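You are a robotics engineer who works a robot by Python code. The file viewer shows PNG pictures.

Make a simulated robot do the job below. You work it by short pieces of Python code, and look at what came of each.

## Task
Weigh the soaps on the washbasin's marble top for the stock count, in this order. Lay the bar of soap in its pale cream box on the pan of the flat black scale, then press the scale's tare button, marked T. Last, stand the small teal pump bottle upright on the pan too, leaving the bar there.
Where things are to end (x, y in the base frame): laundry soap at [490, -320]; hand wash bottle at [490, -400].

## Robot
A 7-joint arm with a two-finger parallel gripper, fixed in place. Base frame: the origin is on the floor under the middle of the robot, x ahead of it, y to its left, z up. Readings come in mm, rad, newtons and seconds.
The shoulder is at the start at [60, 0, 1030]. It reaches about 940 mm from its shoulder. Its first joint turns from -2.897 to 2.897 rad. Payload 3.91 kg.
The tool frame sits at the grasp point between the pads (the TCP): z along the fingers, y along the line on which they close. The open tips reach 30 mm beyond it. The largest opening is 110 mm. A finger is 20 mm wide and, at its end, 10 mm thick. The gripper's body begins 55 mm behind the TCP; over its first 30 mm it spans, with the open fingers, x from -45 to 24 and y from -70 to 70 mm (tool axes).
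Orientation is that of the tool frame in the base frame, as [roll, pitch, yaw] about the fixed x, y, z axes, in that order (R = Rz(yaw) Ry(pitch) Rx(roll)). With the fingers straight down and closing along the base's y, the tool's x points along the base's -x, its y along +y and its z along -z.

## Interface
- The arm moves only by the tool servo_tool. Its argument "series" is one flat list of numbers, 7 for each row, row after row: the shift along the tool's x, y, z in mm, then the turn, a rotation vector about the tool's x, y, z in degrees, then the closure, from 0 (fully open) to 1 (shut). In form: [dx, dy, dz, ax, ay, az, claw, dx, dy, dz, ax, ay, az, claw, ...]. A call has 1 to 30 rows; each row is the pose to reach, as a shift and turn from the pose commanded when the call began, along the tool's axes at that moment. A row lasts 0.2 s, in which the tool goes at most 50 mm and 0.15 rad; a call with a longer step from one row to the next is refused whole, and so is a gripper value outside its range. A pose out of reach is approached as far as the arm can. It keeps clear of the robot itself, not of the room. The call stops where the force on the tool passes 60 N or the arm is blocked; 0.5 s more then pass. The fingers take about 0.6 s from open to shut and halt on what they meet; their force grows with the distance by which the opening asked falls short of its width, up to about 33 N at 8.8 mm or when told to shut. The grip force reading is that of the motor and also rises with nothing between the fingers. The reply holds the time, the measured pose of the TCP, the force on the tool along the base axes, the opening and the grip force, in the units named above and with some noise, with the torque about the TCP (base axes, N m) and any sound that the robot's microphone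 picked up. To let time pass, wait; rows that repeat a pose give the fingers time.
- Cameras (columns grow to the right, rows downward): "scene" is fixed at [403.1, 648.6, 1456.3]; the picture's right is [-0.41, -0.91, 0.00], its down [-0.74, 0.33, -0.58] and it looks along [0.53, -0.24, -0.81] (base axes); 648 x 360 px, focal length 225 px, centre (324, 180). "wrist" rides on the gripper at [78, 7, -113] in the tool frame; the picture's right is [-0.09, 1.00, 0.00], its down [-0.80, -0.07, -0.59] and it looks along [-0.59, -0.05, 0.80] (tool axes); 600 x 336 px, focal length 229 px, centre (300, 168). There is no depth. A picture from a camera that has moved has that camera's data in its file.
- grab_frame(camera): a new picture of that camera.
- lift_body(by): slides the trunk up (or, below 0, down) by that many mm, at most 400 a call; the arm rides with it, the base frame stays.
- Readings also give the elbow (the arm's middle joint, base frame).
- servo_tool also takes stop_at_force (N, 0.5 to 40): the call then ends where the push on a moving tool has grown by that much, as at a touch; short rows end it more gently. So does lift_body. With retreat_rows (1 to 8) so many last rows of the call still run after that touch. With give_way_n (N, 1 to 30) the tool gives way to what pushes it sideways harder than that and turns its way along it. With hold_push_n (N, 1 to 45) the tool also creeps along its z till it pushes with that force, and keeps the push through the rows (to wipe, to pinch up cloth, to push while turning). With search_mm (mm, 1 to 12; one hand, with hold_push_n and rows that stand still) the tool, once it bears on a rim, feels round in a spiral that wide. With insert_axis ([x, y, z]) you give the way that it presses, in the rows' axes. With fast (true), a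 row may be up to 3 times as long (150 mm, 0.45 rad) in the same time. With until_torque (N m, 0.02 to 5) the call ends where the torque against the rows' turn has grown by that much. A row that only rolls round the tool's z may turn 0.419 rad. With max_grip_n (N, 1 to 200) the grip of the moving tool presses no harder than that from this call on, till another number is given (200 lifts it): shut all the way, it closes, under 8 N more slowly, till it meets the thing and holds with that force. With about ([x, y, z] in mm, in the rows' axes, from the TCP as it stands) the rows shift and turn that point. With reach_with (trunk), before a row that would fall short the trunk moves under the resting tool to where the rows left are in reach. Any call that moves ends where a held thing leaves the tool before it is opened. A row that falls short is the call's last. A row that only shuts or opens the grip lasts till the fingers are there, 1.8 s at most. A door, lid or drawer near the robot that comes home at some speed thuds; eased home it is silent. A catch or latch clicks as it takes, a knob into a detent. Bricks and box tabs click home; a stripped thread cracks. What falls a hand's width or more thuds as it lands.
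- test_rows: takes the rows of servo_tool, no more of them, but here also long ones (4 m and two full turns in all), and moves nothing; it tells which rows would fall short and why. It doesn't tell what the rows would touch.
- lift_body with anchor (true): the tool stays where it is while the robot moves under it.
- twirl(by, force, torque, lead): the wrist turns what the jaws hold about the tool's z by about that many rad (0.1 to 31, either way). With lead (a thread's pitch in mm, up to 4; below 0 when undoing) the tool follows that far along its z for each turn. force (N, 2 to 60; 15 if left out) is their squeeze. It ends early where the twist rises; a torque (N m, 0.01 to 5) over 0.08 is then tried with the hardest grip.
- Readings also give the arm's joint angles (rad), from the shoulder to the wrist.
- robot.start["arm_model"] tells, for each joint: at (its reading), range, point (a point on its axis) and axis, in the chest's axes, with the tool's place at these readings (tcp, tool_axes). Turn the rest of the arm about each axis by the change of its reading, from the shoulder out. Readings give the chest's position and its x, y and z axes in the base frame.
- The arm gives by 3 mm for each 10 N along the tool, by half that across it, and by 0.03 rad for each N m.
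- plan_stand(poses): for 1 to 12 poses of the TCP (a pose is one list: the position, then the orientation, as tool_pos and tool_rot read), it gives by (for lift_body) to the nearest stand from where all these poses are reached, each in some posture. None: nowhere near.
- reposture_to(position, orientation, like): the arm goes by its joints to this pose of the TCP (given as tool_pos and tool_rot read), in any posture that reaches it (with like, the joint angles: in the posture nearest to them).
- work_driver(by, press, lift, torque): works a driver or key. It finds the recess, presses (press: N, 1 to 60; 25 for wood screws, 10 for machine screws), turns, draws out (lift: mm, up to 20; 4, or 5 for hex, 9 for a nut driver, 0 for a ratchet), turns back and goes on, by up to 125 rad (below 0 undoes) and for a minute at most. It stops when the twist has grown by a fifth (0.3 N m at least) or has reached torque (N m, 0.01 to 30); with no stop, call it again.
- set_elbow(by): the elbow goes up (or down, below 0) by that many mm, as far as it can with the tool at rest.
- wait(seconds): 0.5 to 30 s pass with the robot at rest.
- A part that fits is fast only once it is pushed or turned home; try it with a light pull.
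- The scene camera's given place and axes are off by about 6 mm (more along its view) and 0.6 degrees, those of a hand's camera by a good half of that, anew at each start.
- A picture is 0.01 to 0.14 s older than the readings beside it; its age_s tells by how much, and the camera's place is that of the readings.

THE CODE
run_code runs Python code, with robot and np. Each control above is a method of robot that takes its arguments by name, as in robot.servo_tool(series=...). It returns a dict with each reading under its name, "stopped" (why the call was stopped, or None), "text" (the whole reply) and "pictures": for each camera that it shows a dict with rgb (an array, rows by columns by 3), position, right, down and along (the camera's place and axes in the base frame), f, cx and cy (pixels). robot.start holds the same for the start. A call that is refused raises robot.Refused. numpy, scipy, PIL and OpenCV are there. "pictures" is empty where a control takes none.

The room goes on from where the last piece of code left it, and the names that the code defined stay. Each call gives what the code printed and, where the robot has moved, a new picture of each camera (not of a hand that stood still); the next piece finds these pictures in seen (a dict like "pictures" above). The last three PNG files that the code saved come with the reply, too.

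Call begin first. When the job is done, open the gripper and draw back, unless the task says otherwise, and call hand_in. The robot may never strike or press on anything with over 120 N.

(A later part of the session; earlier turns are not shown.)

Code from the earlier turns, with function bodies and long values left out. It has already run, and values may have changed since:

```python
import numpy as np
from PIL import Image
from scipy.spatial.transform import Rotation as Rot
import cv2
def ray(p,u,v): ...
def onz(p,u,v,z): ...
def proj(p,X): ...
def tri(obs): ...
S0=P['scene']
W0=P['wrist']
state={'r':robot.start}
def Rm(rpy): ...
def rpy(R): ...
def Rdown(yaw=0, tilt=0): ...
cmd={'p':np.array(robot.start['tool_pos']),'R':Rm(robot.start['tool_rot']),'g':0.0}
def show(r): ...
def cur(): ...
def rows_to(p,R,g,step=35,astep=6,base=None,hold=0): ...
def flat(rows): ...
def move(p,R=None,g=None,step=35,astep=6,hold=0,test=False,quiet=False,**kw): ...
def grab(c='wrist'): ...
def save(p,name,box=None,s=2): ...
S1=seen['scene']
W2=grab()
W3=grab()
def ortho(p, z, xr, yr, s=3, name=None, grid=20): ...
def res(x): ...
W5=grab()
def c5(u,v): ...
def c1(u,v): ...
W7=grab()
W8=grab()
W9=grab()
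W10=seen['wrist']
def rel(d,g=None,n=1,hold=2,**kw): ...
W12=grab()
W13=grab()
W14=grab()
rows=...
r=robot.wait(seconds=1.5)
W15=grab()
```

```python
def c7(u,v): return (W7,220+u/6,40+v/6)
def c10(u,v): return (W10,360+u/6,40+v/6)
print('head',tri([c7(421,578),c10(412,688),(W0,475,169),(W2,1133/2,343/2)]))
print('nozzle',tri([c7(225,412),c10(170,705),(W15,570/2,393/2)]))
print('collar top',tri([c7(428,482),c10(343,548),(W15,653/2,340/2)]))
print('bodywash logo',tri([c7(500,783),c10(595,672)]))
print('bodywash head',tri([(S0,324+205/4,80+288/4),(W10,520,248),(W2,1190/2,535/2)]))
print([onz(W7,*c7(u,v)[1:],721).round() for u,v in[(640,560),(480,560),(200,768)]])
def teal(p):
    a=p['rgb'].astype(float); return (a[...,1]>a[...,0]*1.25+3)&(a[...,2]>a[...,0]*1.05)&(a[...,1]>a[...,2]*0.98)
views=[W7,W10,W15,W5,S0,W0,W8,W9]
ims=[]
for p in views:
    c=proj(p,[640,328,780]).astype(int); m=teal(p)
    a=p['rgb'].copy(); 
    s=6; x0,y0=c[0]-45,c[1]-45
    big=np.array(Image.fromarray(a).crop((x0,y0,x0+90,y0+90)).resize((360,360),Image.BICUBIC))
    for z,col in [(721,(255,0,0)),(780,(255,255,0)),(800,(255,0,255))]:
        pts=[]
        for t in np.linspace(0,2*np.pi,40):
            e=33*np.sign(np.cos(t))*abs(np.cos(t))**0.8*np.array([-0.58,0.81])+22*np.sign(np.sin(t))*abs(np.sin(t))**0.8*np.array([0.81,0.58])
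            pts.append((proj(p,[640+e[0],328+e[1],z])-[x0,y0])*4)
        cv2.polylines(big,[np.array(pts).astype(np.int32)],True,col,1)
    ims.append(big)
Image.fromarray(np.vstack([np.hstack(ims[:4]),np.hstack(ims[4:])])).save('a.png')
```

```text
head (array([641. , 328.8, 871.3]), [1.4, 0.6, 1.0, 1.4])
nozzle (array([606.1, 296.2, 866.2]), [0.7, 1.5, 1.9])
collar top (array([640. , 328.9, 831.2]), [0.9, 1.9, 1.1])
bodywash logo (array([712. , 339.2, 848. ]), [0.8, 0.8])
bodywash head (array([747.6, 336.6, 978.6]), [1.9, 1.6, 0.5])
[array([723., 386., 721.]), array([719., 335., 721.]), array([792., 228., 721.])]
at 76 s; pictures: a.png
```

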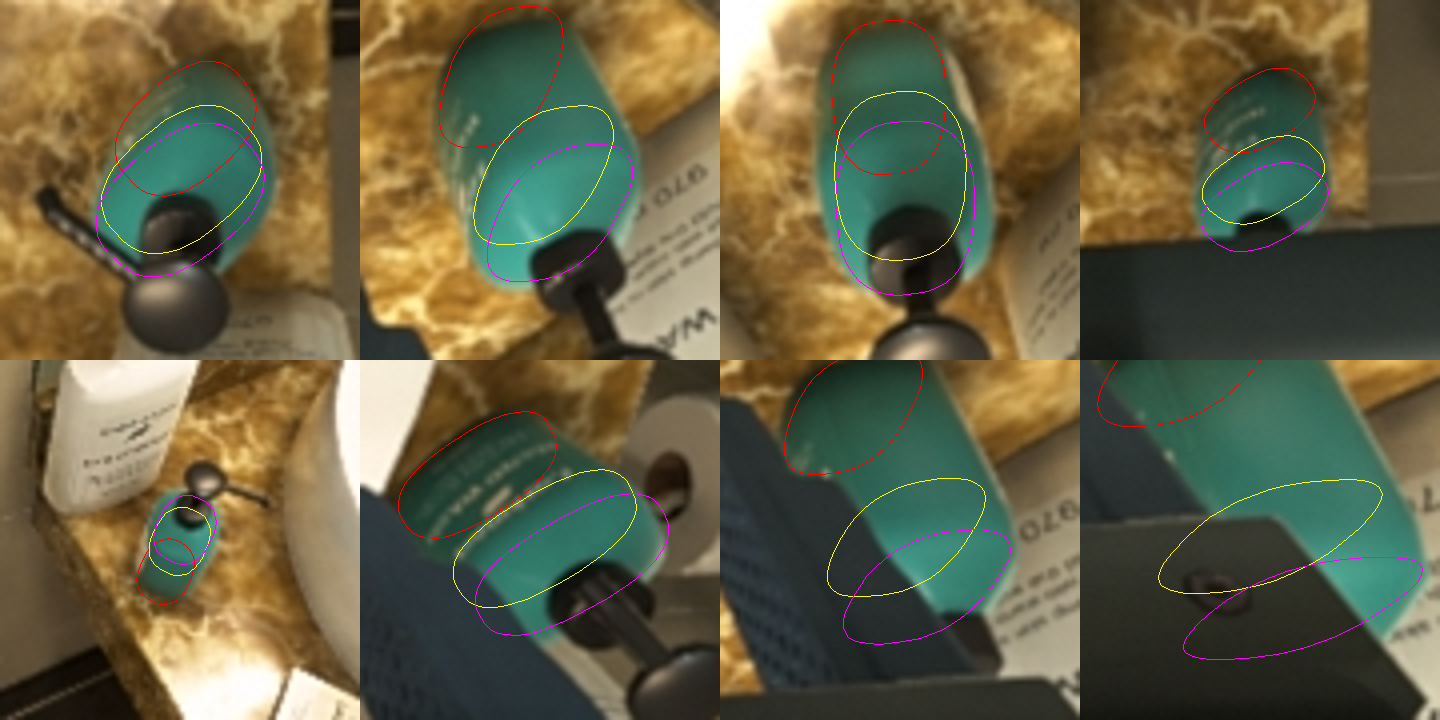

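```python
print('spout',tri([(W5,140/2,485/2),(S1,497,163)]),'lever',tri([(W5,90/2,572/2),(S1,501,145)]))
Rb=Rdown(-47,-62)
cb=np.array([640.5,329,781.])
pb=cb-Rb[:,2]*8
Rq=Rdown(0,-62)
pq=np.array([490,-400,781+19.])-Rq[:,2]*8
print(pb,pq)
def testpath(wps):
    p0,R0=cur(); rows=[]
    for p,R in wps:
        rows.append(list(R0.T@(np.array(p,float)-p0))+list(Rot.from_matrix(R0.T@R).as_rotvec(degrees=True))+[cmd['g']])
    print(robot.test_rows(series=flat(rows))['text'])
testpath([([540,420,930],Rdown(-47,-30)),(pb-Rb[:,2]*120+[0,0,30],Rb),(pb-Rb[:,2]*120,Rb),(pb,Rb),(pb+[-20,0,190],Rb),([500,200,975],Rdown(-35,-62)),([490,0,975],Rdown(-20,-62)),([490,-200,975],Rdown(-10,-62)),(pq+[0,0,170],Rq),(pq,Rq),(pq-Rq[:,2]*100,Rq)])
```

```text
spout (array([596.1, -23. , 924.4]), [1.8, 1.8]) lever (array([625.1, -35.9, 971.5]), [4.3, 4.3])
[635.68264952 334.16597592 784.7557725 ] [ 482.93641926 -400.          803.7557725 ]
would fall short: row 7, 8, 9, 10, 11 (row 7: joint 4 at its end (1 is at the shoulder); short by 31.0 mm and 0.035 rad; another posture of the arm reaches the last pose; with reach_with the robot looks for a place from which the rows are in reach)
at 76 s; pictures: scene, wrist
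```

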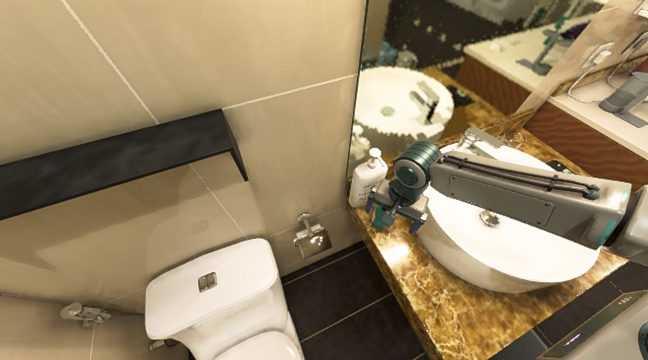

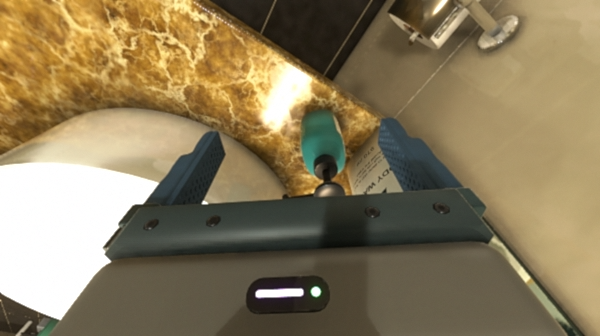

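```python
pre=[([540,420,930],Rdown(-47,-30)),(pb-Rb[:,2]*120+[0,0,30],Rb),(pb-Rb[:,2]*120,Rb),(pb,Rb),(pb+[-20,0,190],Rb)]
post=[(pq+[0,0,170],Rq),(pq,Rq),(pq-Rq[:,2]*100,Rq)]
testpath(pre+[([520,200,990],Rb),([520,0,990],Rb),([520,-150,990],Rb),([520,-300,990],Rdown(-20,-62))]+post)
testpath(pre+[([560,200,1090],Rb),([560,0,1090],Rdown(-30,-62)),([560,-150,1090],Rdown(-15,-62)),([520,-300,1050],Rdown(0,-62))]+post)
testpath(pre+[([520,200,990],Rb),([520,0,990],Rdown(-60,-62)),([520,-150,990],Rdown(-60,-62)),([520,-300,990],Rdown(-40,-62))]+post)
testpath(pre+[([530,200,1000],Rb),([530,100,1000],Rdown(-30,-62)),([530,0,1000],Rdown(10,-62)),([530,-150,990],Rdown(10,-62)),([520,-300,990],Rdown(0,-62))]+post)
```

```text
every row is in reach
every row is in reach
every row is in reach
every row is in reach
at 76 s; pictures: scene, wrist
```

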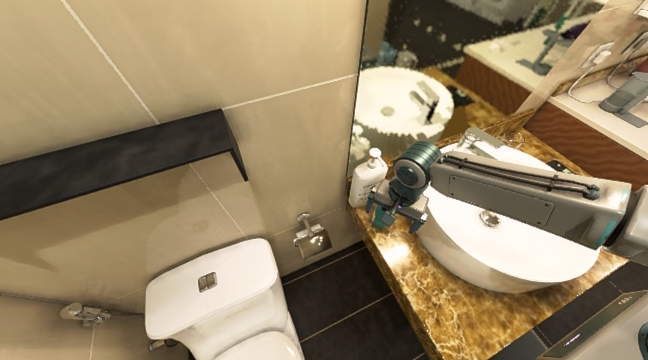

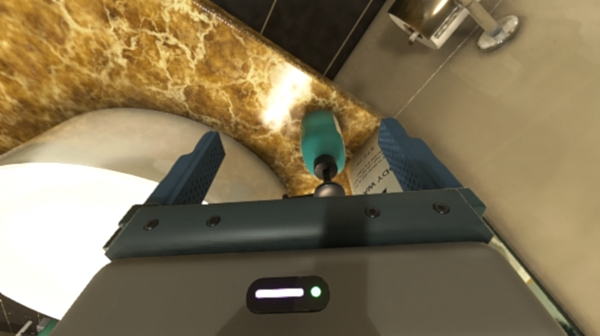

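```python
move([545,420,920],Rdown(-47,-30),g=0.22,step=20,astep=5,quiet=True)
move(pb-Rb[:,2]*120+[0,0,20],Rb,step=20,astep=5,quiet=True)
move(pb-Rb[:,2]*110,Rb,step=10,hold=2)
W16=grab();save(W16,'a.png')
```

```text
t 81.0 pos [567.5, 404.6, 838.7] rot [-3.135, 1.083, 2.328] F [0.8, -0.4, -0.3] T [0.01, -0.03, 0.0] w 85.8 gf 0.1 stop None q [-1.377, 1.429, -0.995, 1.07, -0.066, 1.119, 1.822] elb [164.0, 369.4, 1060.8]
   > mean force: [-0.01, 0.24, 0.02]
   > joints allow a turn about the tool's z of: [1.571, -5.236]
at 81 s; pictures: scene, wrist, a.png
```

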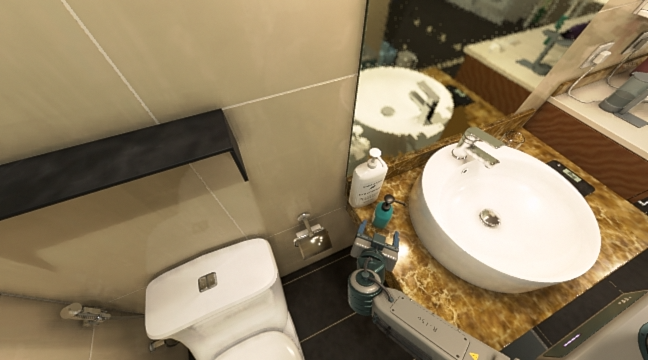

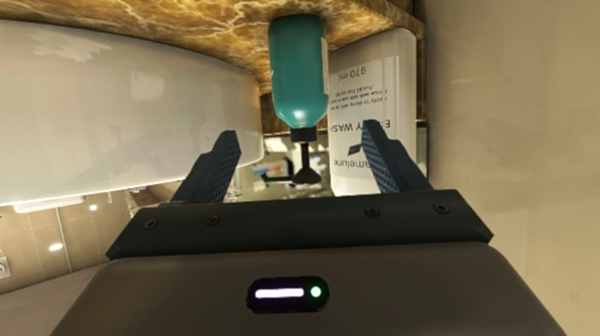

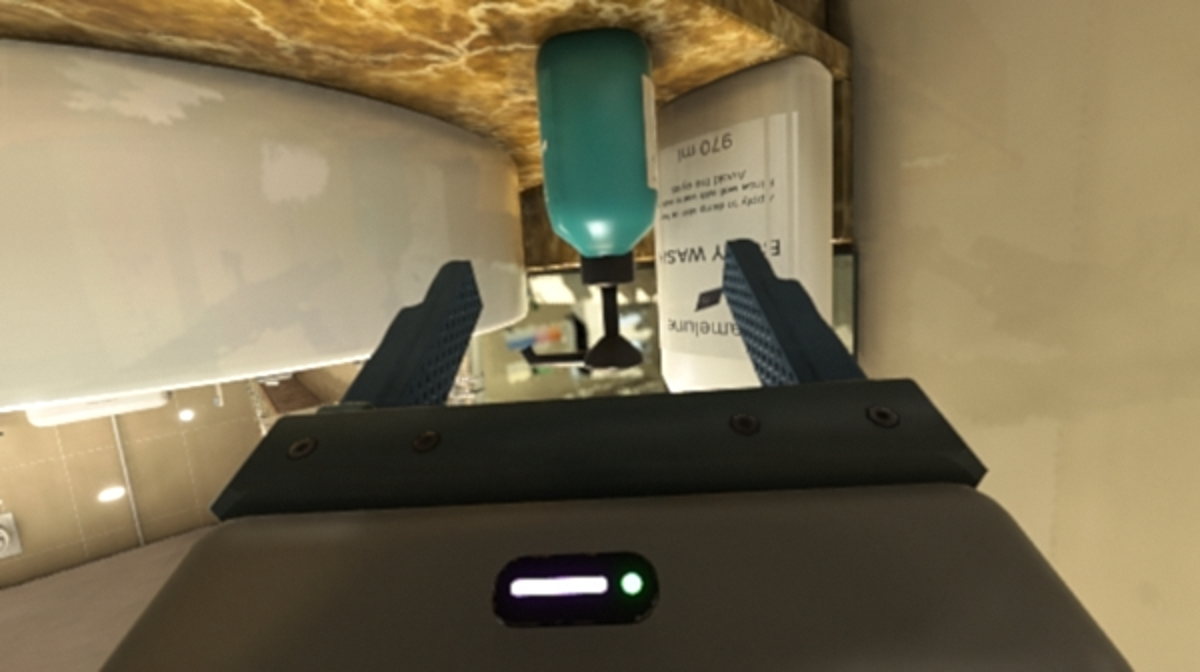

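```python
nh=np.array([np.cos(np.radians(-47)),np.sin(np.radians(-47)),0]); ty=Rb[:,1]
def onplane(p,u,v,X0,n):
    o,d=ray(p,u,v); X=o+d*((X0-o)@n)/(d@n); return X
for nm,(u,v) in dict(L1=(537,65),L2=(541,150),L3=(547,205),L4=(555,232),R1=(650,50),R2=(657,150),R3=(657,200),R4=(650,228),c1=(581,259),c2=(633,254),c3=(582,285),c4=(634,281),h1=(585,360),h2=(643,356),top=(614,368),noz=(523,352)).items():
    X=onplane(W16,u/2,v/2,cb,nh); print(nm,round((X-cb)@ty,1),round(X[2],1))
```

```text
L1 -29.3 719.9
L2 -31.0 759.7
L3 -30.4 786.8
L4 -27.5 800.6
R1 26.3 718.2
R2 27.1 764.6
R3 25.7 788.8
R4 21.4 802.4
c1 -15.2 815.4
c2 11.9 814.8
c3 -15.7 828.8
c4 11.5 828.7
h1 -17.3 868.9
h2 13.8 868.8
top -2.1 874.3
noz -50.4 862.3
at 81 s; pictures: none, as the robot has not moved
```

```python
cb2=cb+ty*(-1.7)+[0,0,-1]
pb=cb2-Rb[:,2]*8
r=move(pb-Rb[:,2]*45,Rb,step=12,hold=2,stop_at_force=4)
W17=grab();save(W17,'a.png')
if r['stopped'] is None:
    r=move(pb,Rb,step=8,hold=2,stop_at_force=3)
    W18=grab();save(W18,'b.png')
```

```text
t 84.3 pos [607.2, 361.3, 805.6] rot [3.125, 1.087, 2.309] F [0.7, -0.1, 1.0] T [0.02, 0.01, -0.01] w 85.8 gf 0.0 stop None q [-1.304, 1.48, -0.995, 1.096, -0.07, 1.002, 1.838] elb [190.6, 360.4, 1041.4]
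   > mean force: [-0.25, -0.36, -0.05]
   > joints allow a turn about the tool's z of: [1.571, -5.236]
t 86.7 pos [635.1, 334.8, 781.9] rot [-3.132, 1.084, 2.331] F [-1.0, 0.5, 0.0] T [0.01, -0.02, 0.01] w 85.8 gf 0.0 stop None q [-1.237, 1.518, -0.986, 1.072, -0.07, 0.955, 1.829] elb [215.7, 348.3, 1029.6]
   > mean force: [0.2, -0.3, -0.19]
   > joints allow a turn about the tool's z of: [1.571, -5.236]
at 87 s; pictures: scene, wrist, a.png, b.png
```

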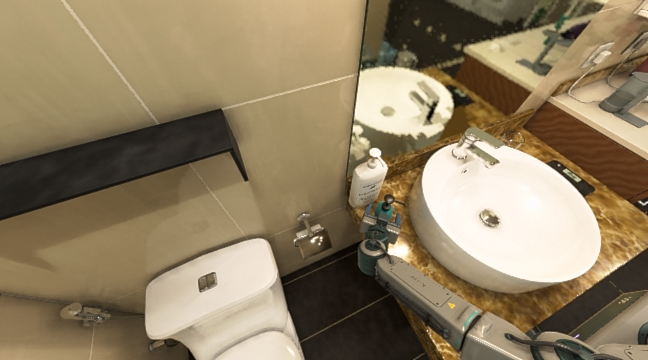

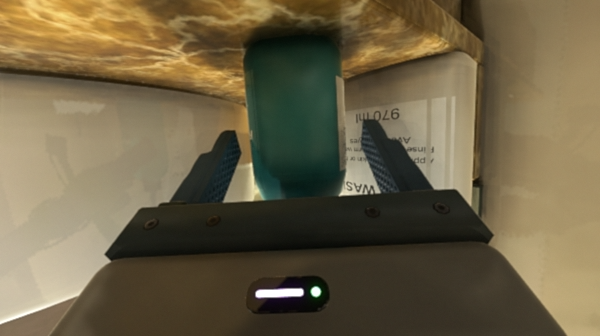

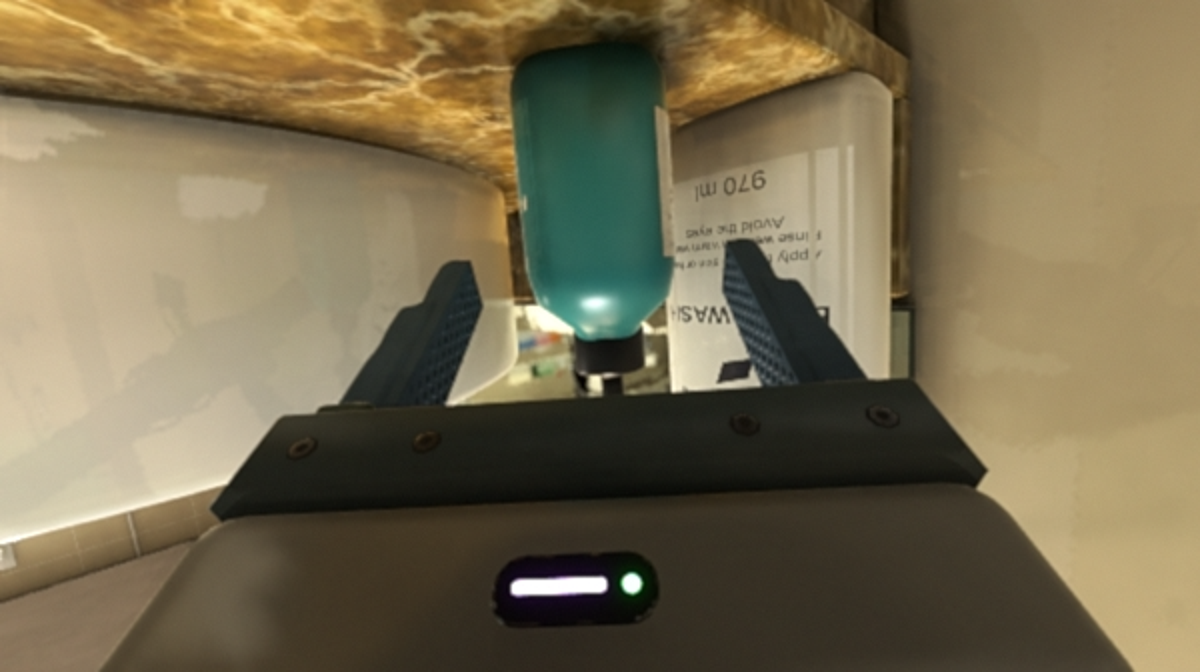

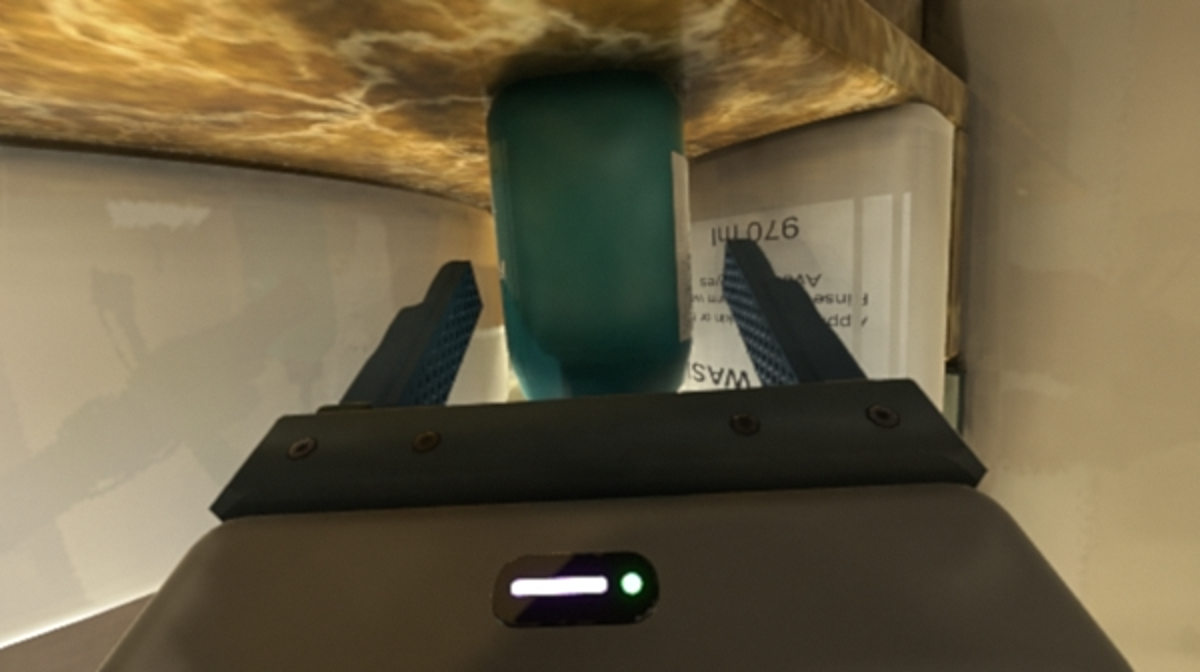

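```python
p,R=cur()
r=rel(pb-p,n=2,hold=1)
r=robot.servo_tool(series=[0,0,0,0,0,0,1.0]*4,max_grip_n=18);state['r']=r;cmd['g']=1.0;show(r)
```

```text
t 87.4 pos [634.9, 331.6, 783.1] rot [-3.13, 1.084, 2.331] F [-0.4, -0.8, -0.8] T [0.0, 0.0, 0.01] w 85.8 gf 0.1 stop None q [-1.239, 1.513, -0.988, 1.086, -0.072, 0.946, 1.827] elb [214.9, 351.0, 1028.8]
   > joints allow a turn about the tool's z of: [1.571, -5.236]
t 89.8 pos [633.3, 332.6, 783.7] rot [-3.124, 1.084, 2.338] F [0.9, -0.4, 1.3] T [-0.06, 0.05, 0.0] w 53.1 gf 16.2 stop None q [-1.239, 1.513, -0.988, 1.086, -0.073, 0.948, 1.824] elb [215.0, 352.1, 1028.5]
   > mean force: [0.33, 0.14, 0.48]
   > joints allow a turn about the tool's z of: [1.571, -5.236]
at 90 s; pictures: scene, wrist
```

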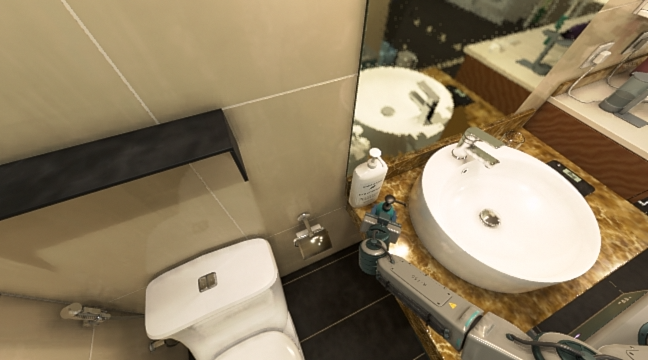

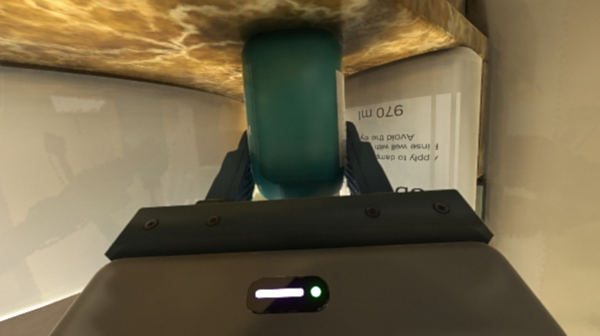

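```python
Wg2=seen['wrist']; pg2,Rg2=cur()
r=rel([-3,0,20],n=4,hold=3)
W19=grab();save(W19,'a.png');save(Wg2,'b.png')
```

```text
t 91.3 pos [630.9, 332.5, 804.3] rot [-3.124, 1.084, 2.334] F [0.4, 0.1, -2.5] T [0.02, -0.03, 0.01] w 53.1 gf 16.5 stop None q [-1.262, 1.471, -1.007, 1.127, -0.066, 0.946, 1.794] elb [205.6, 352.7, 1039.8]
   > mean force: [-0.23, -0.22, -3.03]
   > joints allow a turn about the tool's z of: [1.571, -5.236]
at 91 s; pictures: scene, wrist, a.png, b.png
```

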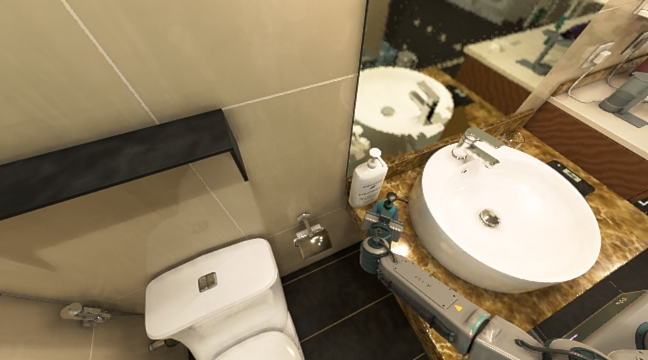

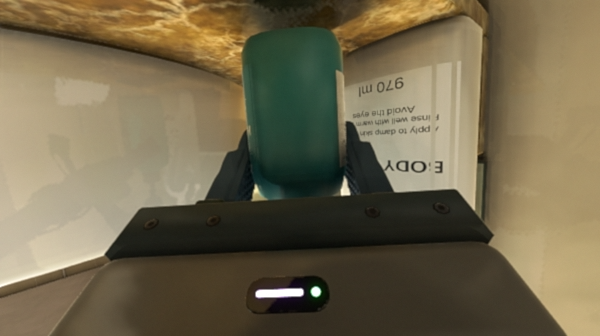

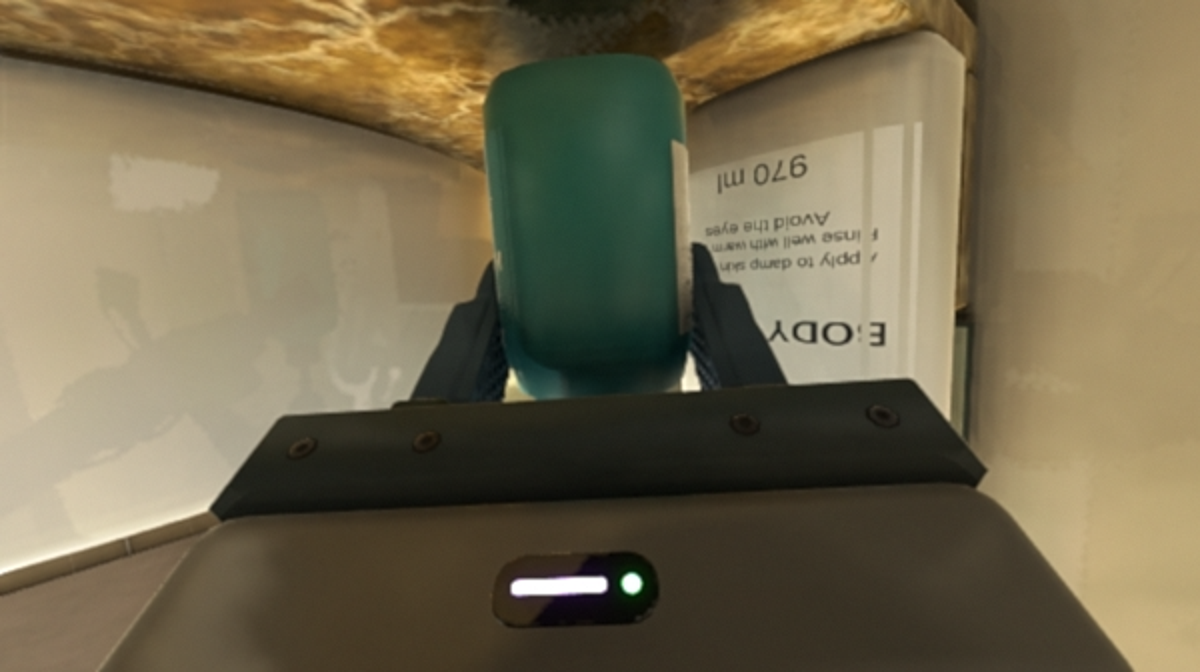

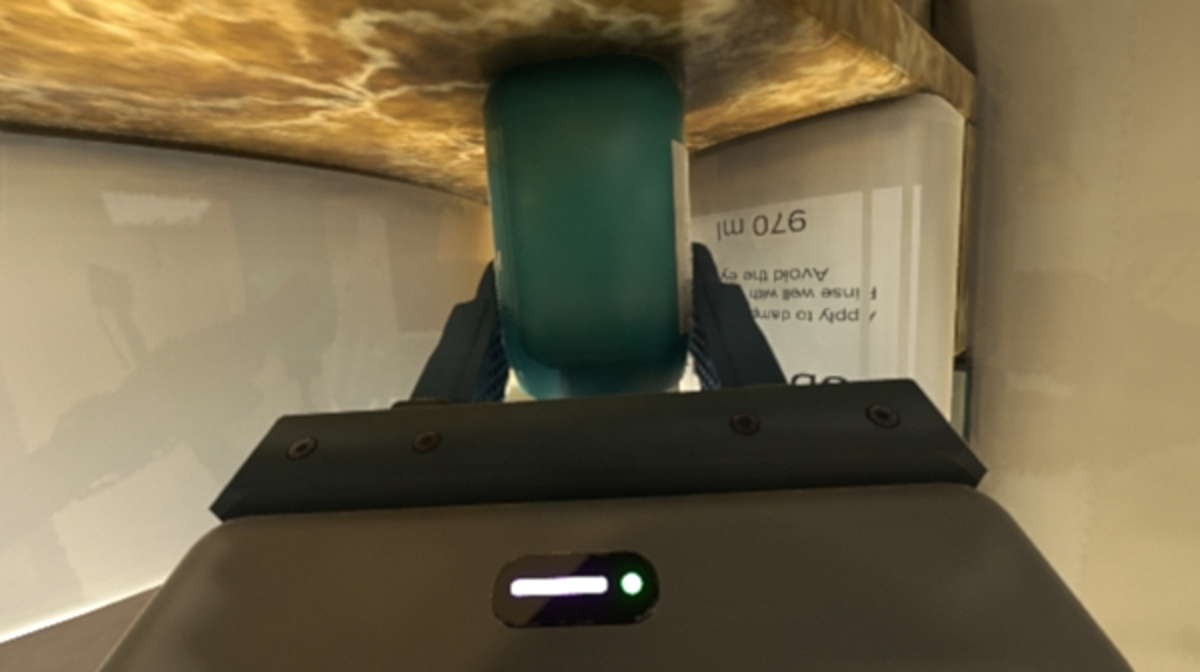

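```python
def Rz(a): return Rot.from_euler('z',a,degrees=True).as_matrix()
yaw_g=np.degrees(np.arctan2(Rg2[1,1],Rg2[0,1]))-90;print(yaw_g,Rg2[:,1])
Rh=lambda yaw: Rz(yaw-yaw_g)@Rg2
move([600,345,900],Rg2,step=15,quiet=True)
move([560,330,1070],Rg2,step=22)
Rq=Rh(0)
bb=Rg2.T@(np.array([cb2[0],cb2[1],721.])-pg2);print(bb); bb[1]=0
pq=np.array([490,-401,739.5])-Rq@bb;print(pq)
testpath([([550,170,1080],Rh(-40)),([550,0,1080],Rh(-30)),([550,-160,1080],Rh(-15)),([520,-330,1050],Rh(0)),(pq+[0,0,170],Rq),(pq,Rq),(pq-Rq[:,2]*100,Rq)])
```

```text
-46.93338092603485 [ 0.73053549  0.68282514 -0.00822936]
t 95.4 pos [558.5, 330.6, 1071.0] rot [-3.126, 1.081, 2.336] F [-0.1, -0.3, -2.7] T [-0.01, 0.05, -0.01] w 53.1 gf 16.3 stop None q [-1.508, 0.993, -1.178, 1.374, -0.213, 1.1, 1.557] elb [116.6, 323.0, 1220.1]
   > joints allow a turn about the tool's z of: [2.269, -5.061]
[51.87961857  1.61772478 35.99044685]
[ 482.45545232 -400.48411109  802.18668716]
every row is in reach
at 95 s; pictures: scene, wrist
```

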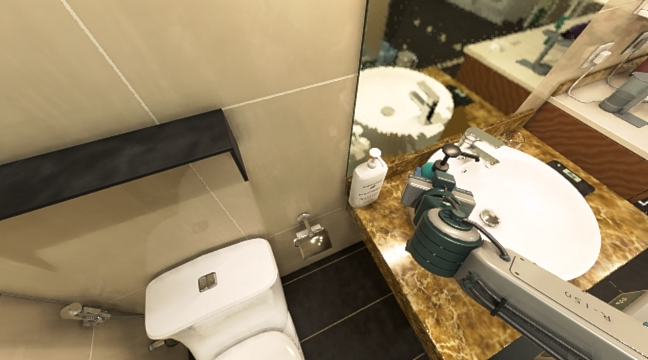

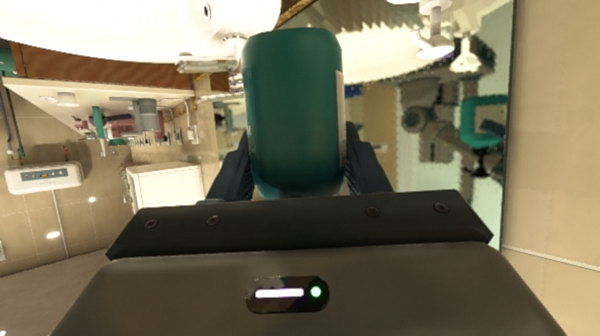

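```python
r=robot.set_elbow(by=110);state['r']=r;show(r)
testpath([([550,170,1080],Rh(-40)),([550,0,1080],Rh(-30)),([550,-160,1080],Rh(-15)),([520,-330,1050],Rh(0)),(pq+[0,0,170],Rq),(pq,Rq),(pq-Rq[:,2]*100,Rq)])
move([550,170,1080],Rh(-40),step=22,astep=4)
move([550,0,1080],Rh(-30),step=22,astep=4)
```

```text
t 97.2 pos [558.2, 330.8, 1070.9] rot [-3.129, 1.083, 2.333] F [0.8, 1.0, -2.8] T [0.02, 0.0, 0.02] w 53.1 gf 16.4 stop None q [-1.052, 0.689, -0.262, 1.374, -0.937, 1.37, 1.991] elb [203.2, 229.1, 1292.3]
   > out of reach, approached as far as the arm can: row 1
every row is in reach
t 99.3 pos [549.8, 170.2, 1079.7] rot [-3.127, 1.084, 2.46] F [0.7, 0.4, -3.7] T [0.02, 0.03, 0.05] w 53.1 gf 16.3 stop None q [-0.988, 0.349, -0.367, 1.934, -1.199, 1.026, 2.107] elb [158.4, 130.0, 1366.7]
   > joints allow a turn about the tool's z of: [0.873, -5.061]
t 101.3 pos [549.7, -2.0, 1081.0] rot [-3.122, 1.083, 2.634] F [-0.4, 1.3, -3.9] T [0.0, -0.02, -0.03] w 53.1 gf 16.3 stop None q [-0.768, 0.103, -0.532, 2.267, -1.726, 0.639, 2.232] elb [124.0, 35.4, 1398.7]
   > joints allow a turn about the tool's z of: [0.698, -5.236]
at 101 s; pictures: scene, wrist
```

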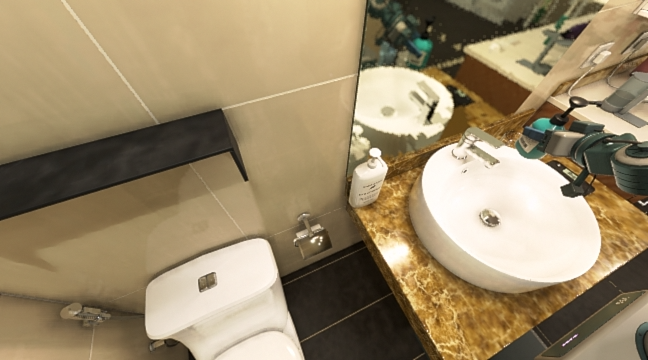

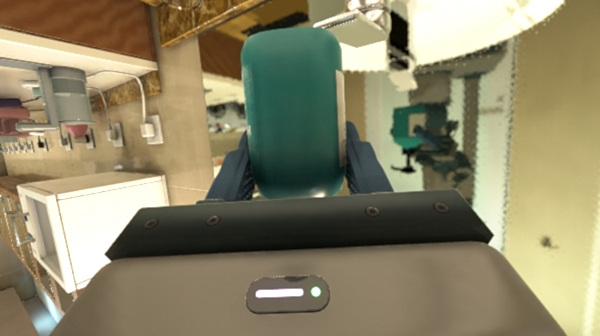

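```python
testpath([([550,-160,1080],Rh(-15)),([520,-330,1050],Rh(0)),(pq+[0,0,170],Rq),(pq,Rq),(pq-Rq[:,2]*100,Rq)])
r=move([550,-80,1080],Rh(-22),step=15,astep=3)
r=move([550,-160,1080],Rh(-15),step=15,astep=3)
testpath([([520,-330,1050],Rh(0)),(pq+[0,0,170],Rq),(pq,Rq),(pq-Rq[:,2]*100,Rq)])
```

```text
every row is in reach
t 103.0 pos [549.8, -79.5, 1077.7] rot [-3.12, 1.081, 2.774] F [0.3, 0.3, -3.1] T [0.01, 0.03, 0.02] w 53.1 gf 16.2 stop None q [-0.578, 0.051, -0.623, 2.339, -2.327, 0.407, 2.553] elb [114.4, 8.3, 1402.4]
   > joints allow a turn about the tool's z of: [0.349, -6.109]
t 107.9 pos [551.6, -159.9, 1082.0] rot [-3.129, 1.091, 2.894] F [-0.8, -0.3, -2.6] T [0.01, 0.01, 0.0] w 53.1 gf 16.8 stop None q [1.653, 0.436, 1.529, 2.304, -2.403, 0.468, 2.112] elb [83.3, -164.3, 1368.7]
   > joints allow a turn about the tool's z of: [2.269, -5.585]
every row is in reach
at 108 s; pictures: scene, wrist
```

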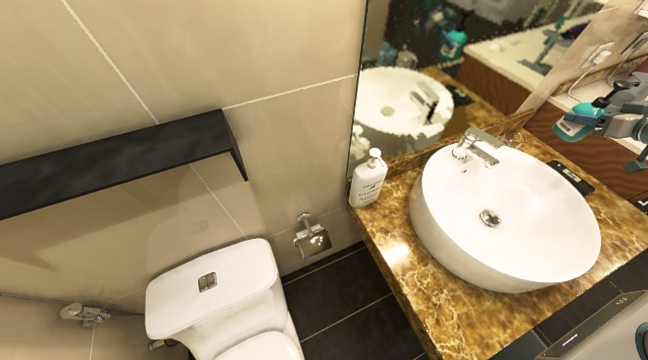

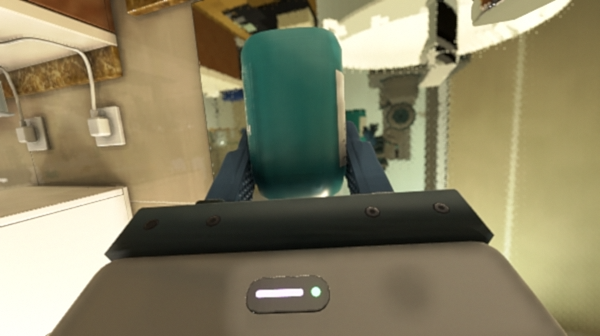

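```python
r=move([520,-330,1050],Rh(0),step=20,astep=3)
r=move(pq+[0,-5,170],Rq,step=20,astep=3)
r=move(pq+[0,-4,70],Rq,step=15,astep=3,hold=2)
W20=grab();save(W20,'a.png')
testpath([(pq,Rq),(pq-Rq[:,2]*100,Rq)])
```

```text
t 110.2 pos [519.3, -328.9, 1049.3] rot [-3.125, 1.082, -3.127] F [-0.3, -0.4, -2.8] T [0.0, 0.05, 0.01] w 53.1 gf 16.2 stop None q [1.847, 0.78, 1.339, 2.04, -2.524, -0.066, 1.595] elb [22.3, -271.7, 1285.3]
   > joints allow a turn about the tool's z of: [2.094, -4.887]
t 111.9 pos [482.1, -407.1, 974.7] rot [-3.125, 1.082, -3.129] F [0.2, 0.3, -2.3] T [-0.02, 0.0, -0.05] w 53.1 gf 16.1 stop None q [1.866, 0.962, 1.178, 1.948, -2.433, -0.157, 1.271] elb [2.8, -317.6, 1228.7]
   > joints allow a turn about the tool's z of: [2.269, -4.538]
t 114.1 pos [482.0, -403.0, 869.5] rot [-3.125, 1.082, -3.129] F [-0.7, -0.7, -2.2] T [-0.02, 0.0, 0.01] w 53.1 gf 16.3 stop None q [1.855, 1.264, 1.155, 1.951, -2.484, 0.0, 1.059] elb [-10.5, -361.9, 1123.9]
   > mean force: [0.2, 0.05, -3.63]
   > joints allow a turn about the tool's z of: [6.283, -4.363]
every row is in reach
at 114 s; pictures: scene, wrist, a.png
```

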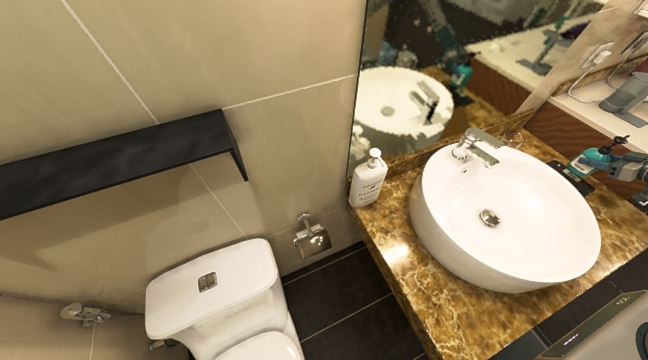

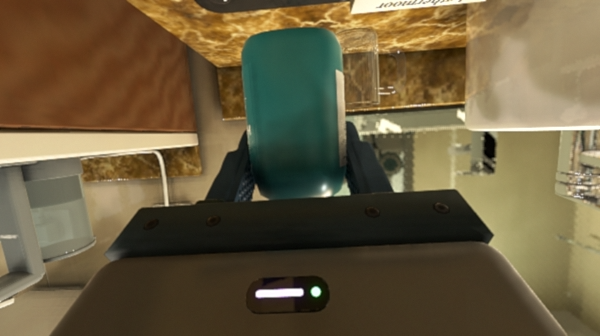

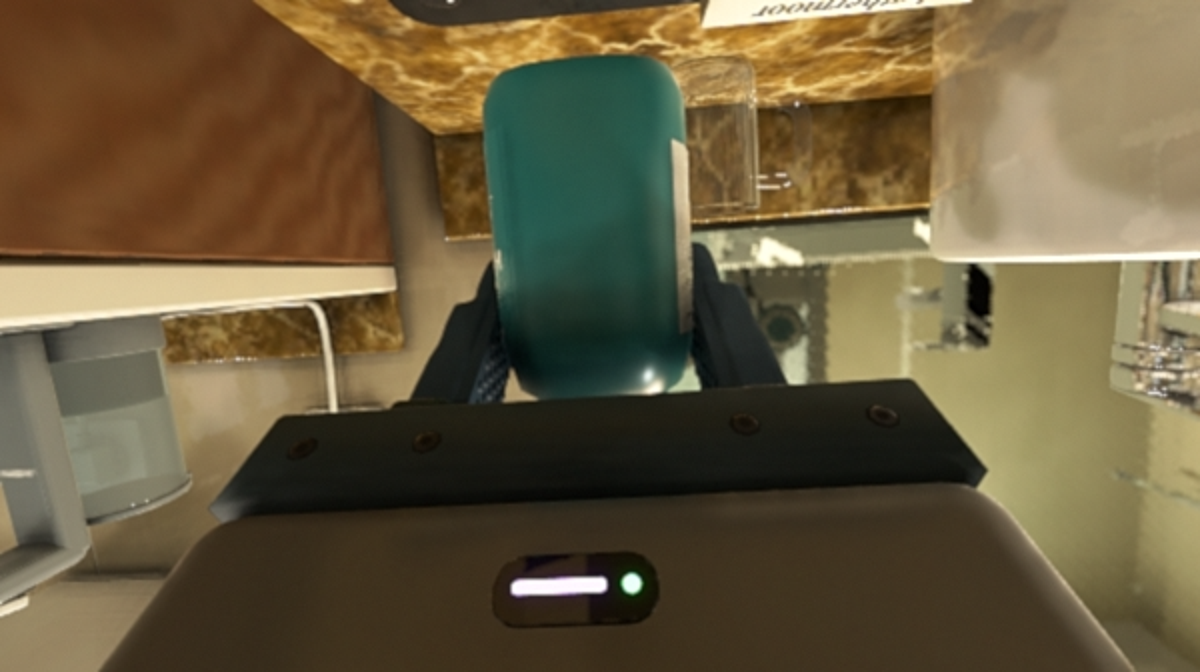

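```python
r=move(pq+[0,-1,40],Rq,step=8,hold=1,stop_at_force=4)
if r['stopped'] is None:
    r=move(pq+[0,-0.5,12],Rq,step=5,hold=2,stop_at_force=4)
W21=grab();save(W21,'a.png')
p,R=cur();print('base centre',p+R@bb)
```

```text
t 115.9 pos [485.1, -402.3, 842.2] rot [-3.119, 1.09, -3.115] F [0.9, 0.5, -3.0] T [-0.02, 0.03, 0.02] w 53.1 gf 16.4 stop None q [1.855, 1.346, 1.147, 1.936, -2.51, 0.016, 1.007] elb [-14.7, -367.0, 1095.4]
   > joints allow a turn about the tool's z of: [3.142, -4.363]
t 117.6 pos [480.1, -402.3, 813.8] rot [-3.126, 1.081, -3.132] F [-0.7, 0.0, -2.8] T [-0.01, 0.06, 0.0] w 53.1 gf 16.5 stop None q [1.859, 1.414, 1.129, 1.925, -2.525, 0.04, 0.963] elb [-15.6, -370.6, 1067.2]
   > mean force: [0.57, -0.11, -3.2]
   > joints allow a turn about the tool's z of: [3.142, -4.189]
base centre [ 487.45361926 -402.79064676  751.09042627]
at 118 s; pictures: scene, wrist, a.png
```

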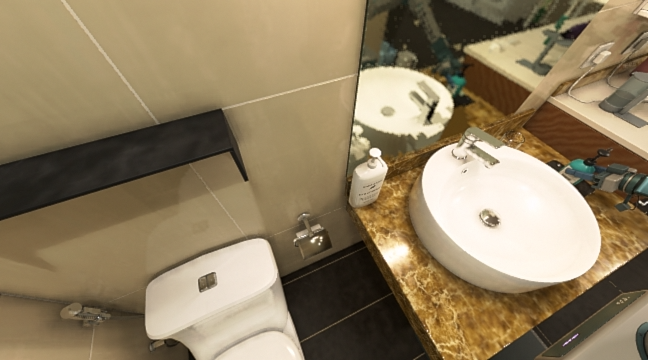

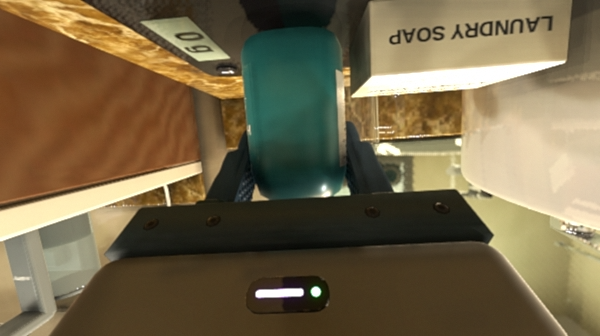

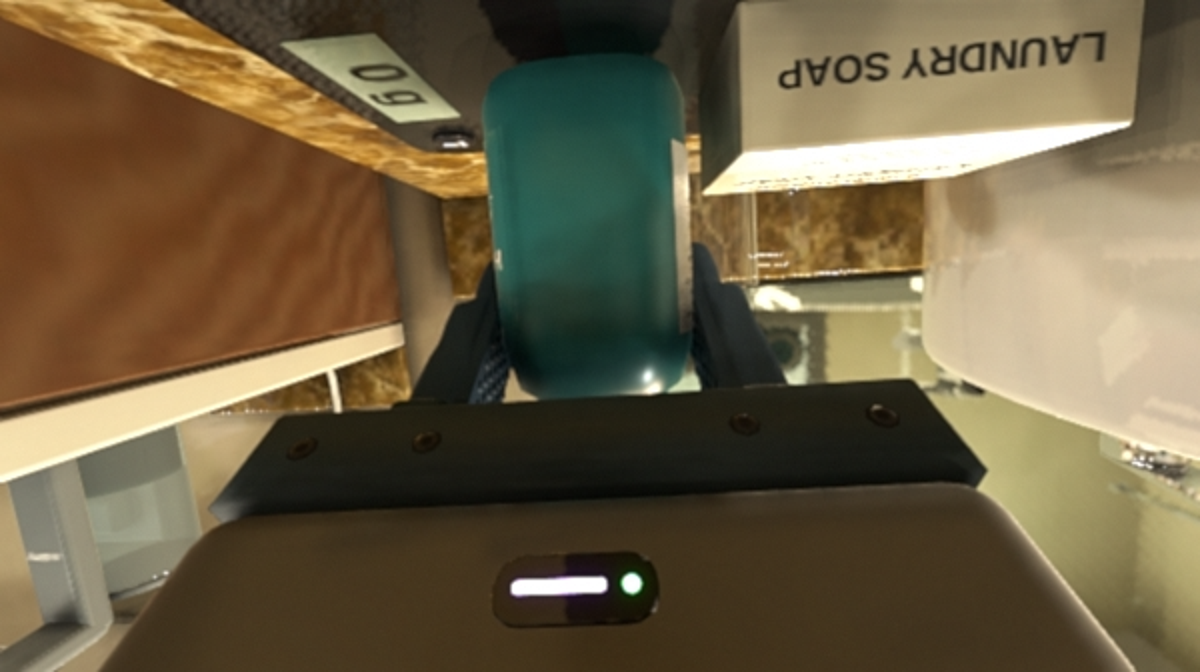

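```python
r=rel([2,2,-4],n=3,hold=1)
p,R=cur();print('base centre',p+R@bb)
r=rel([0,0,-14],n=14,hold=0,stop_at_force=4)
r=robot.wait(seconds=0.6);state['r']=r;show(r)
p,R=cur();print('base centre',p+R@bb)
```

```text
t 118.7 pos [483.5, -398.9, 810.1] rot [-3.126, 1.081, -3.132] F [-0.3, 0.3, -2.7] T [-0.01, 0.02, 0.0] w 53.1 gf 15.5 stop None q [1.855, 1.428, 1.133, 1.925, -2.529, 0.052, 0.958] elb [-13.2, -373.9, 1063.2]
   > joints allow a turn about the tool's z of: [3.142, -4.189]
base centre [ 490.85361926 -399.39064676  747.39042627]
t 121.5 pos [482.4, -400.5, 801.9] rot [-3.126, 1.081, -3.132] F [0.0, 0.0, -2.5] T [-0.01, 0.0, 0.0] w 53.1 gf 16.5 stop stopped in row 11: the force on the tool changed by as much as was asked; the commanded pose now lies on the row's line, as far along as the tool got q [1.857, 1.449, 1.129, 1.922, -2.532, 0.058, 0.942] elb [-11.6, -373.7, 1054.9]
   > joints allow a turn about the tool's z of: [3.142, -4.189]
   > stopped in row 11: the force on the tool changed by as much as was asked; the commanded pose now lies on the row's line, as far along as the tool got
t 122.1 pos [482.5, -400.5, 801.9] rot [-3.126, 1.081, -3.132] F [-0.8, 0.2, -4.4] T [-0.01, 0.04, 0.02] w 53.1 gf 16.7 stop None q [1.857, 1.449, 1.129, 1.92, -2.531, 0.058, 0.942] elb [-11.6, -373.7, 1054.9]
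   > mean force: [-0.04, 0.18, -2.87]
base centre [ 489.85361926 -400.99064676  739.19042627]
at 122 s; pictures: scene, wrist
```

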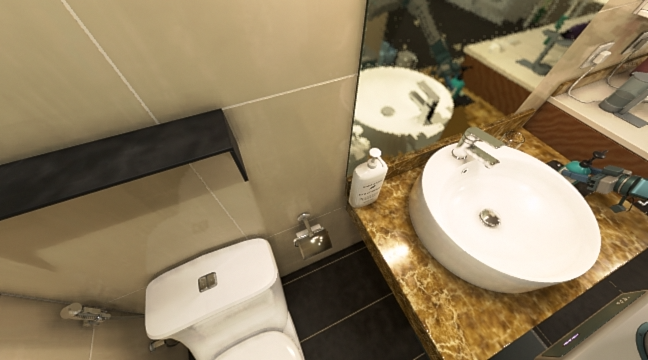

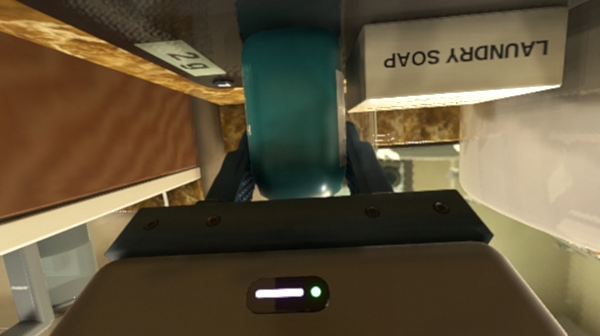

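```python
r=rel([0,0,-1.0],n=2,hold=3)
rows=[[0,0,0,0,0,0,g] for g in (0.5,0.45,0.4,0.34,0.3,0.3,0.3)]
r=robot.servo_tool(series=flat(rows));state['r']=r;cmd['g']=0.3;show(r)
```

```text
t 123.1 pos [482.7, -400.6, 801.8] rot [-3.123, 1.083, -3.129] F [0.3, 0.5, -1.0] T [-0.05, -0.03, -0.02] w 53.1 gf 16.7 stop None q [1.855, 1.45, 1.129, 1.918, -2.532, 0.058, 0.941] elb [-14.2, -370.6, 1058.2]
   > mean force: [-0.41, 0.05, -0.16]
   > joints allow a turn about the tool's z of: [3.142, -4.189]
t 125.3 pos [482.0, -399.3, 802.5] rot [-3.124, 1.082, -3.128] F [0.8, 0.6, 0.4] T [0.01, -0.01, -0.04] w 77.4 gf 0.0 stop None q [1.855, 1.452, 1.129, 1.916, -2.531, 0.056, 0.937] elb [-12.9, -373.3, 1052.9]
   > mean force: [-0.11, 0.03, 0.01]
   > joints allow a turn about the tool's z of: [3.142, -4.189]
at 125 s; pictures: scene, wrist
```

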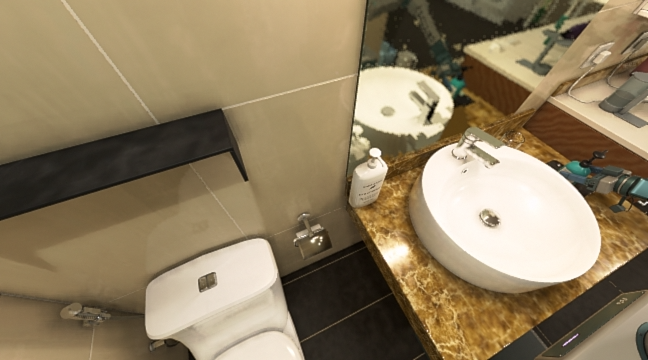

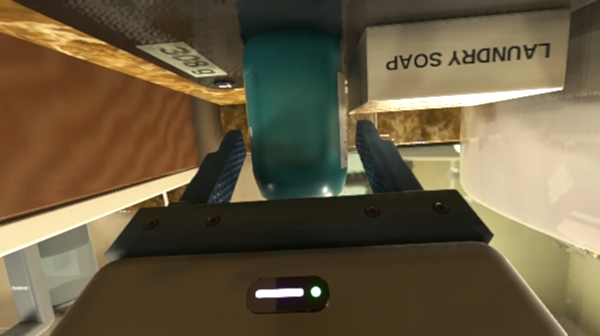

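```python
p,R=cur()
r=move(p-R[:,2]*90,R,step=10,hold=1)
W22=grab();save(W22,'a.png')
testpath([([420,-400,930],Rdown(0,-45)),([440,-390,990],Rdown(0,-20)),([450,-380,990],Rdown(0,0))])
```

```text
t 127.7 pos [402.0, -397.4, 843.8] rot [-3.122, 1.081, -3.128] F [0.2, -0.1, 0.4] T [-0.03, -0.03, 0.0] w 77.4 gf 0.0 stop None q [2.053, 1.299, 1.127, 2.077, -2.473, -0.044, 0.913] elb [-81.1, -343.2, 1109.3]
   > joints allow a turn about the tool's z of: [2.793, -4.189]
every row is in reach
at 128 s; pictures: scene, wrist, a.png
```

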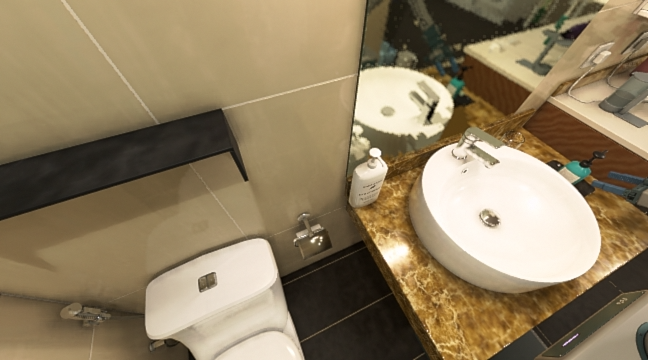

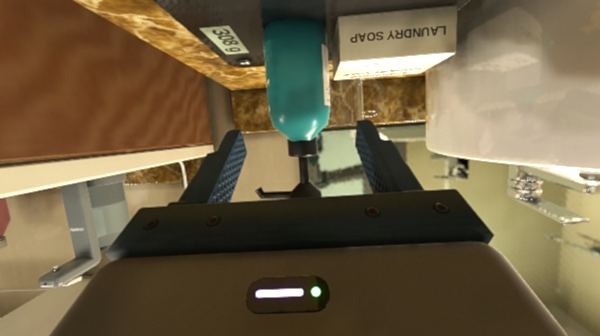

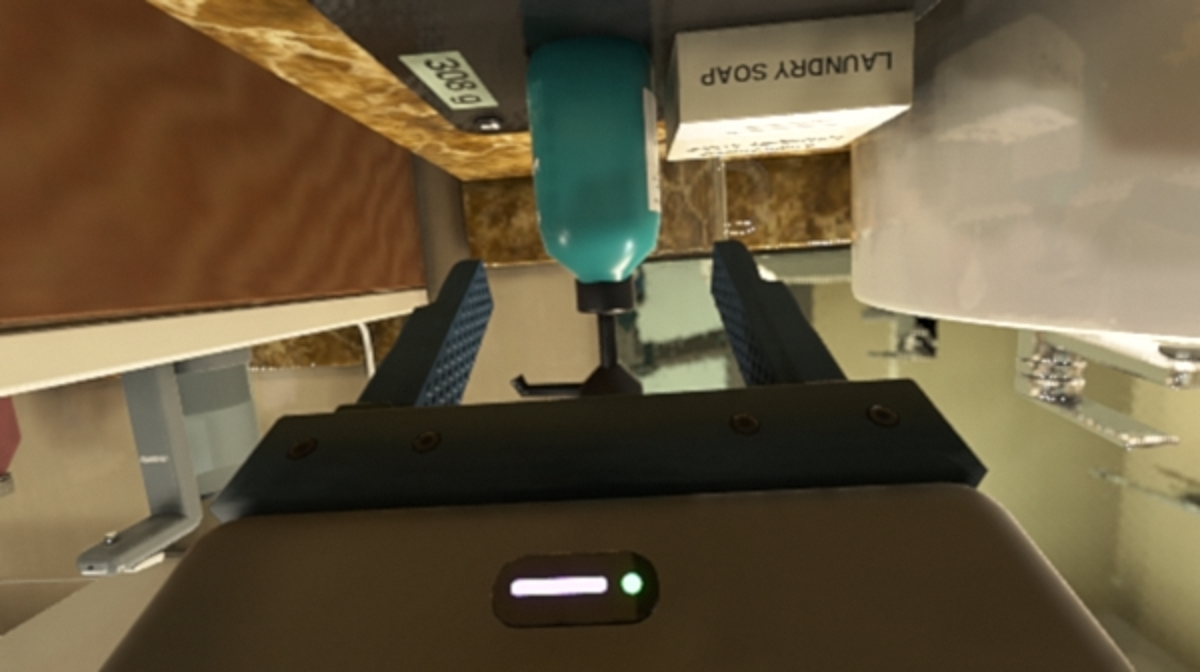

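```python
r=move([400,-400,960],Rdown(0,-45),g=0.0,step=20,astep=4,quiet=True)
r=move([450,-380,1020],Rdown(0,0),step=20,astep=4,hold=2)
r=robot.wait(seconds=2);state['r']=r
W23=grab();save(W23,'a.png',(180,0,420,200),5)
S=grab('scene')
Image.fromarray(np.hstack([S0['rgb'][100:330,330:648],S['rgb'][100:330,330:648]])).resize((1590,575),Image.BICUBIC).save('b.png')
ortho(W23,773.5,(380,620),(-520,-220),name='c.png');
print(proj(W23,[490,-400,893]))
```

```text
t 132.4 pos [450.9, -381.8, 1023.1] rot [3.137, 0.005, 3.138] F [0.1, -0.4, -1.1] T [0.04, 0.03, 0.01] w 110.1 gf 0.1 stop None q [0.412, 0.539, -0.527, 1.518, -2.848, -1.162, 2.15] elb [256.7, -106.7, 1334.7]
   > mean force: [0.16, -0.12, -0.06]
   > joints allow a turn about the tool's z of: [1.396, -5.061]
[285.84850431 125.79745147]
at 134 s; pictures: scene, wrist, a.png, b.png, c.png
```

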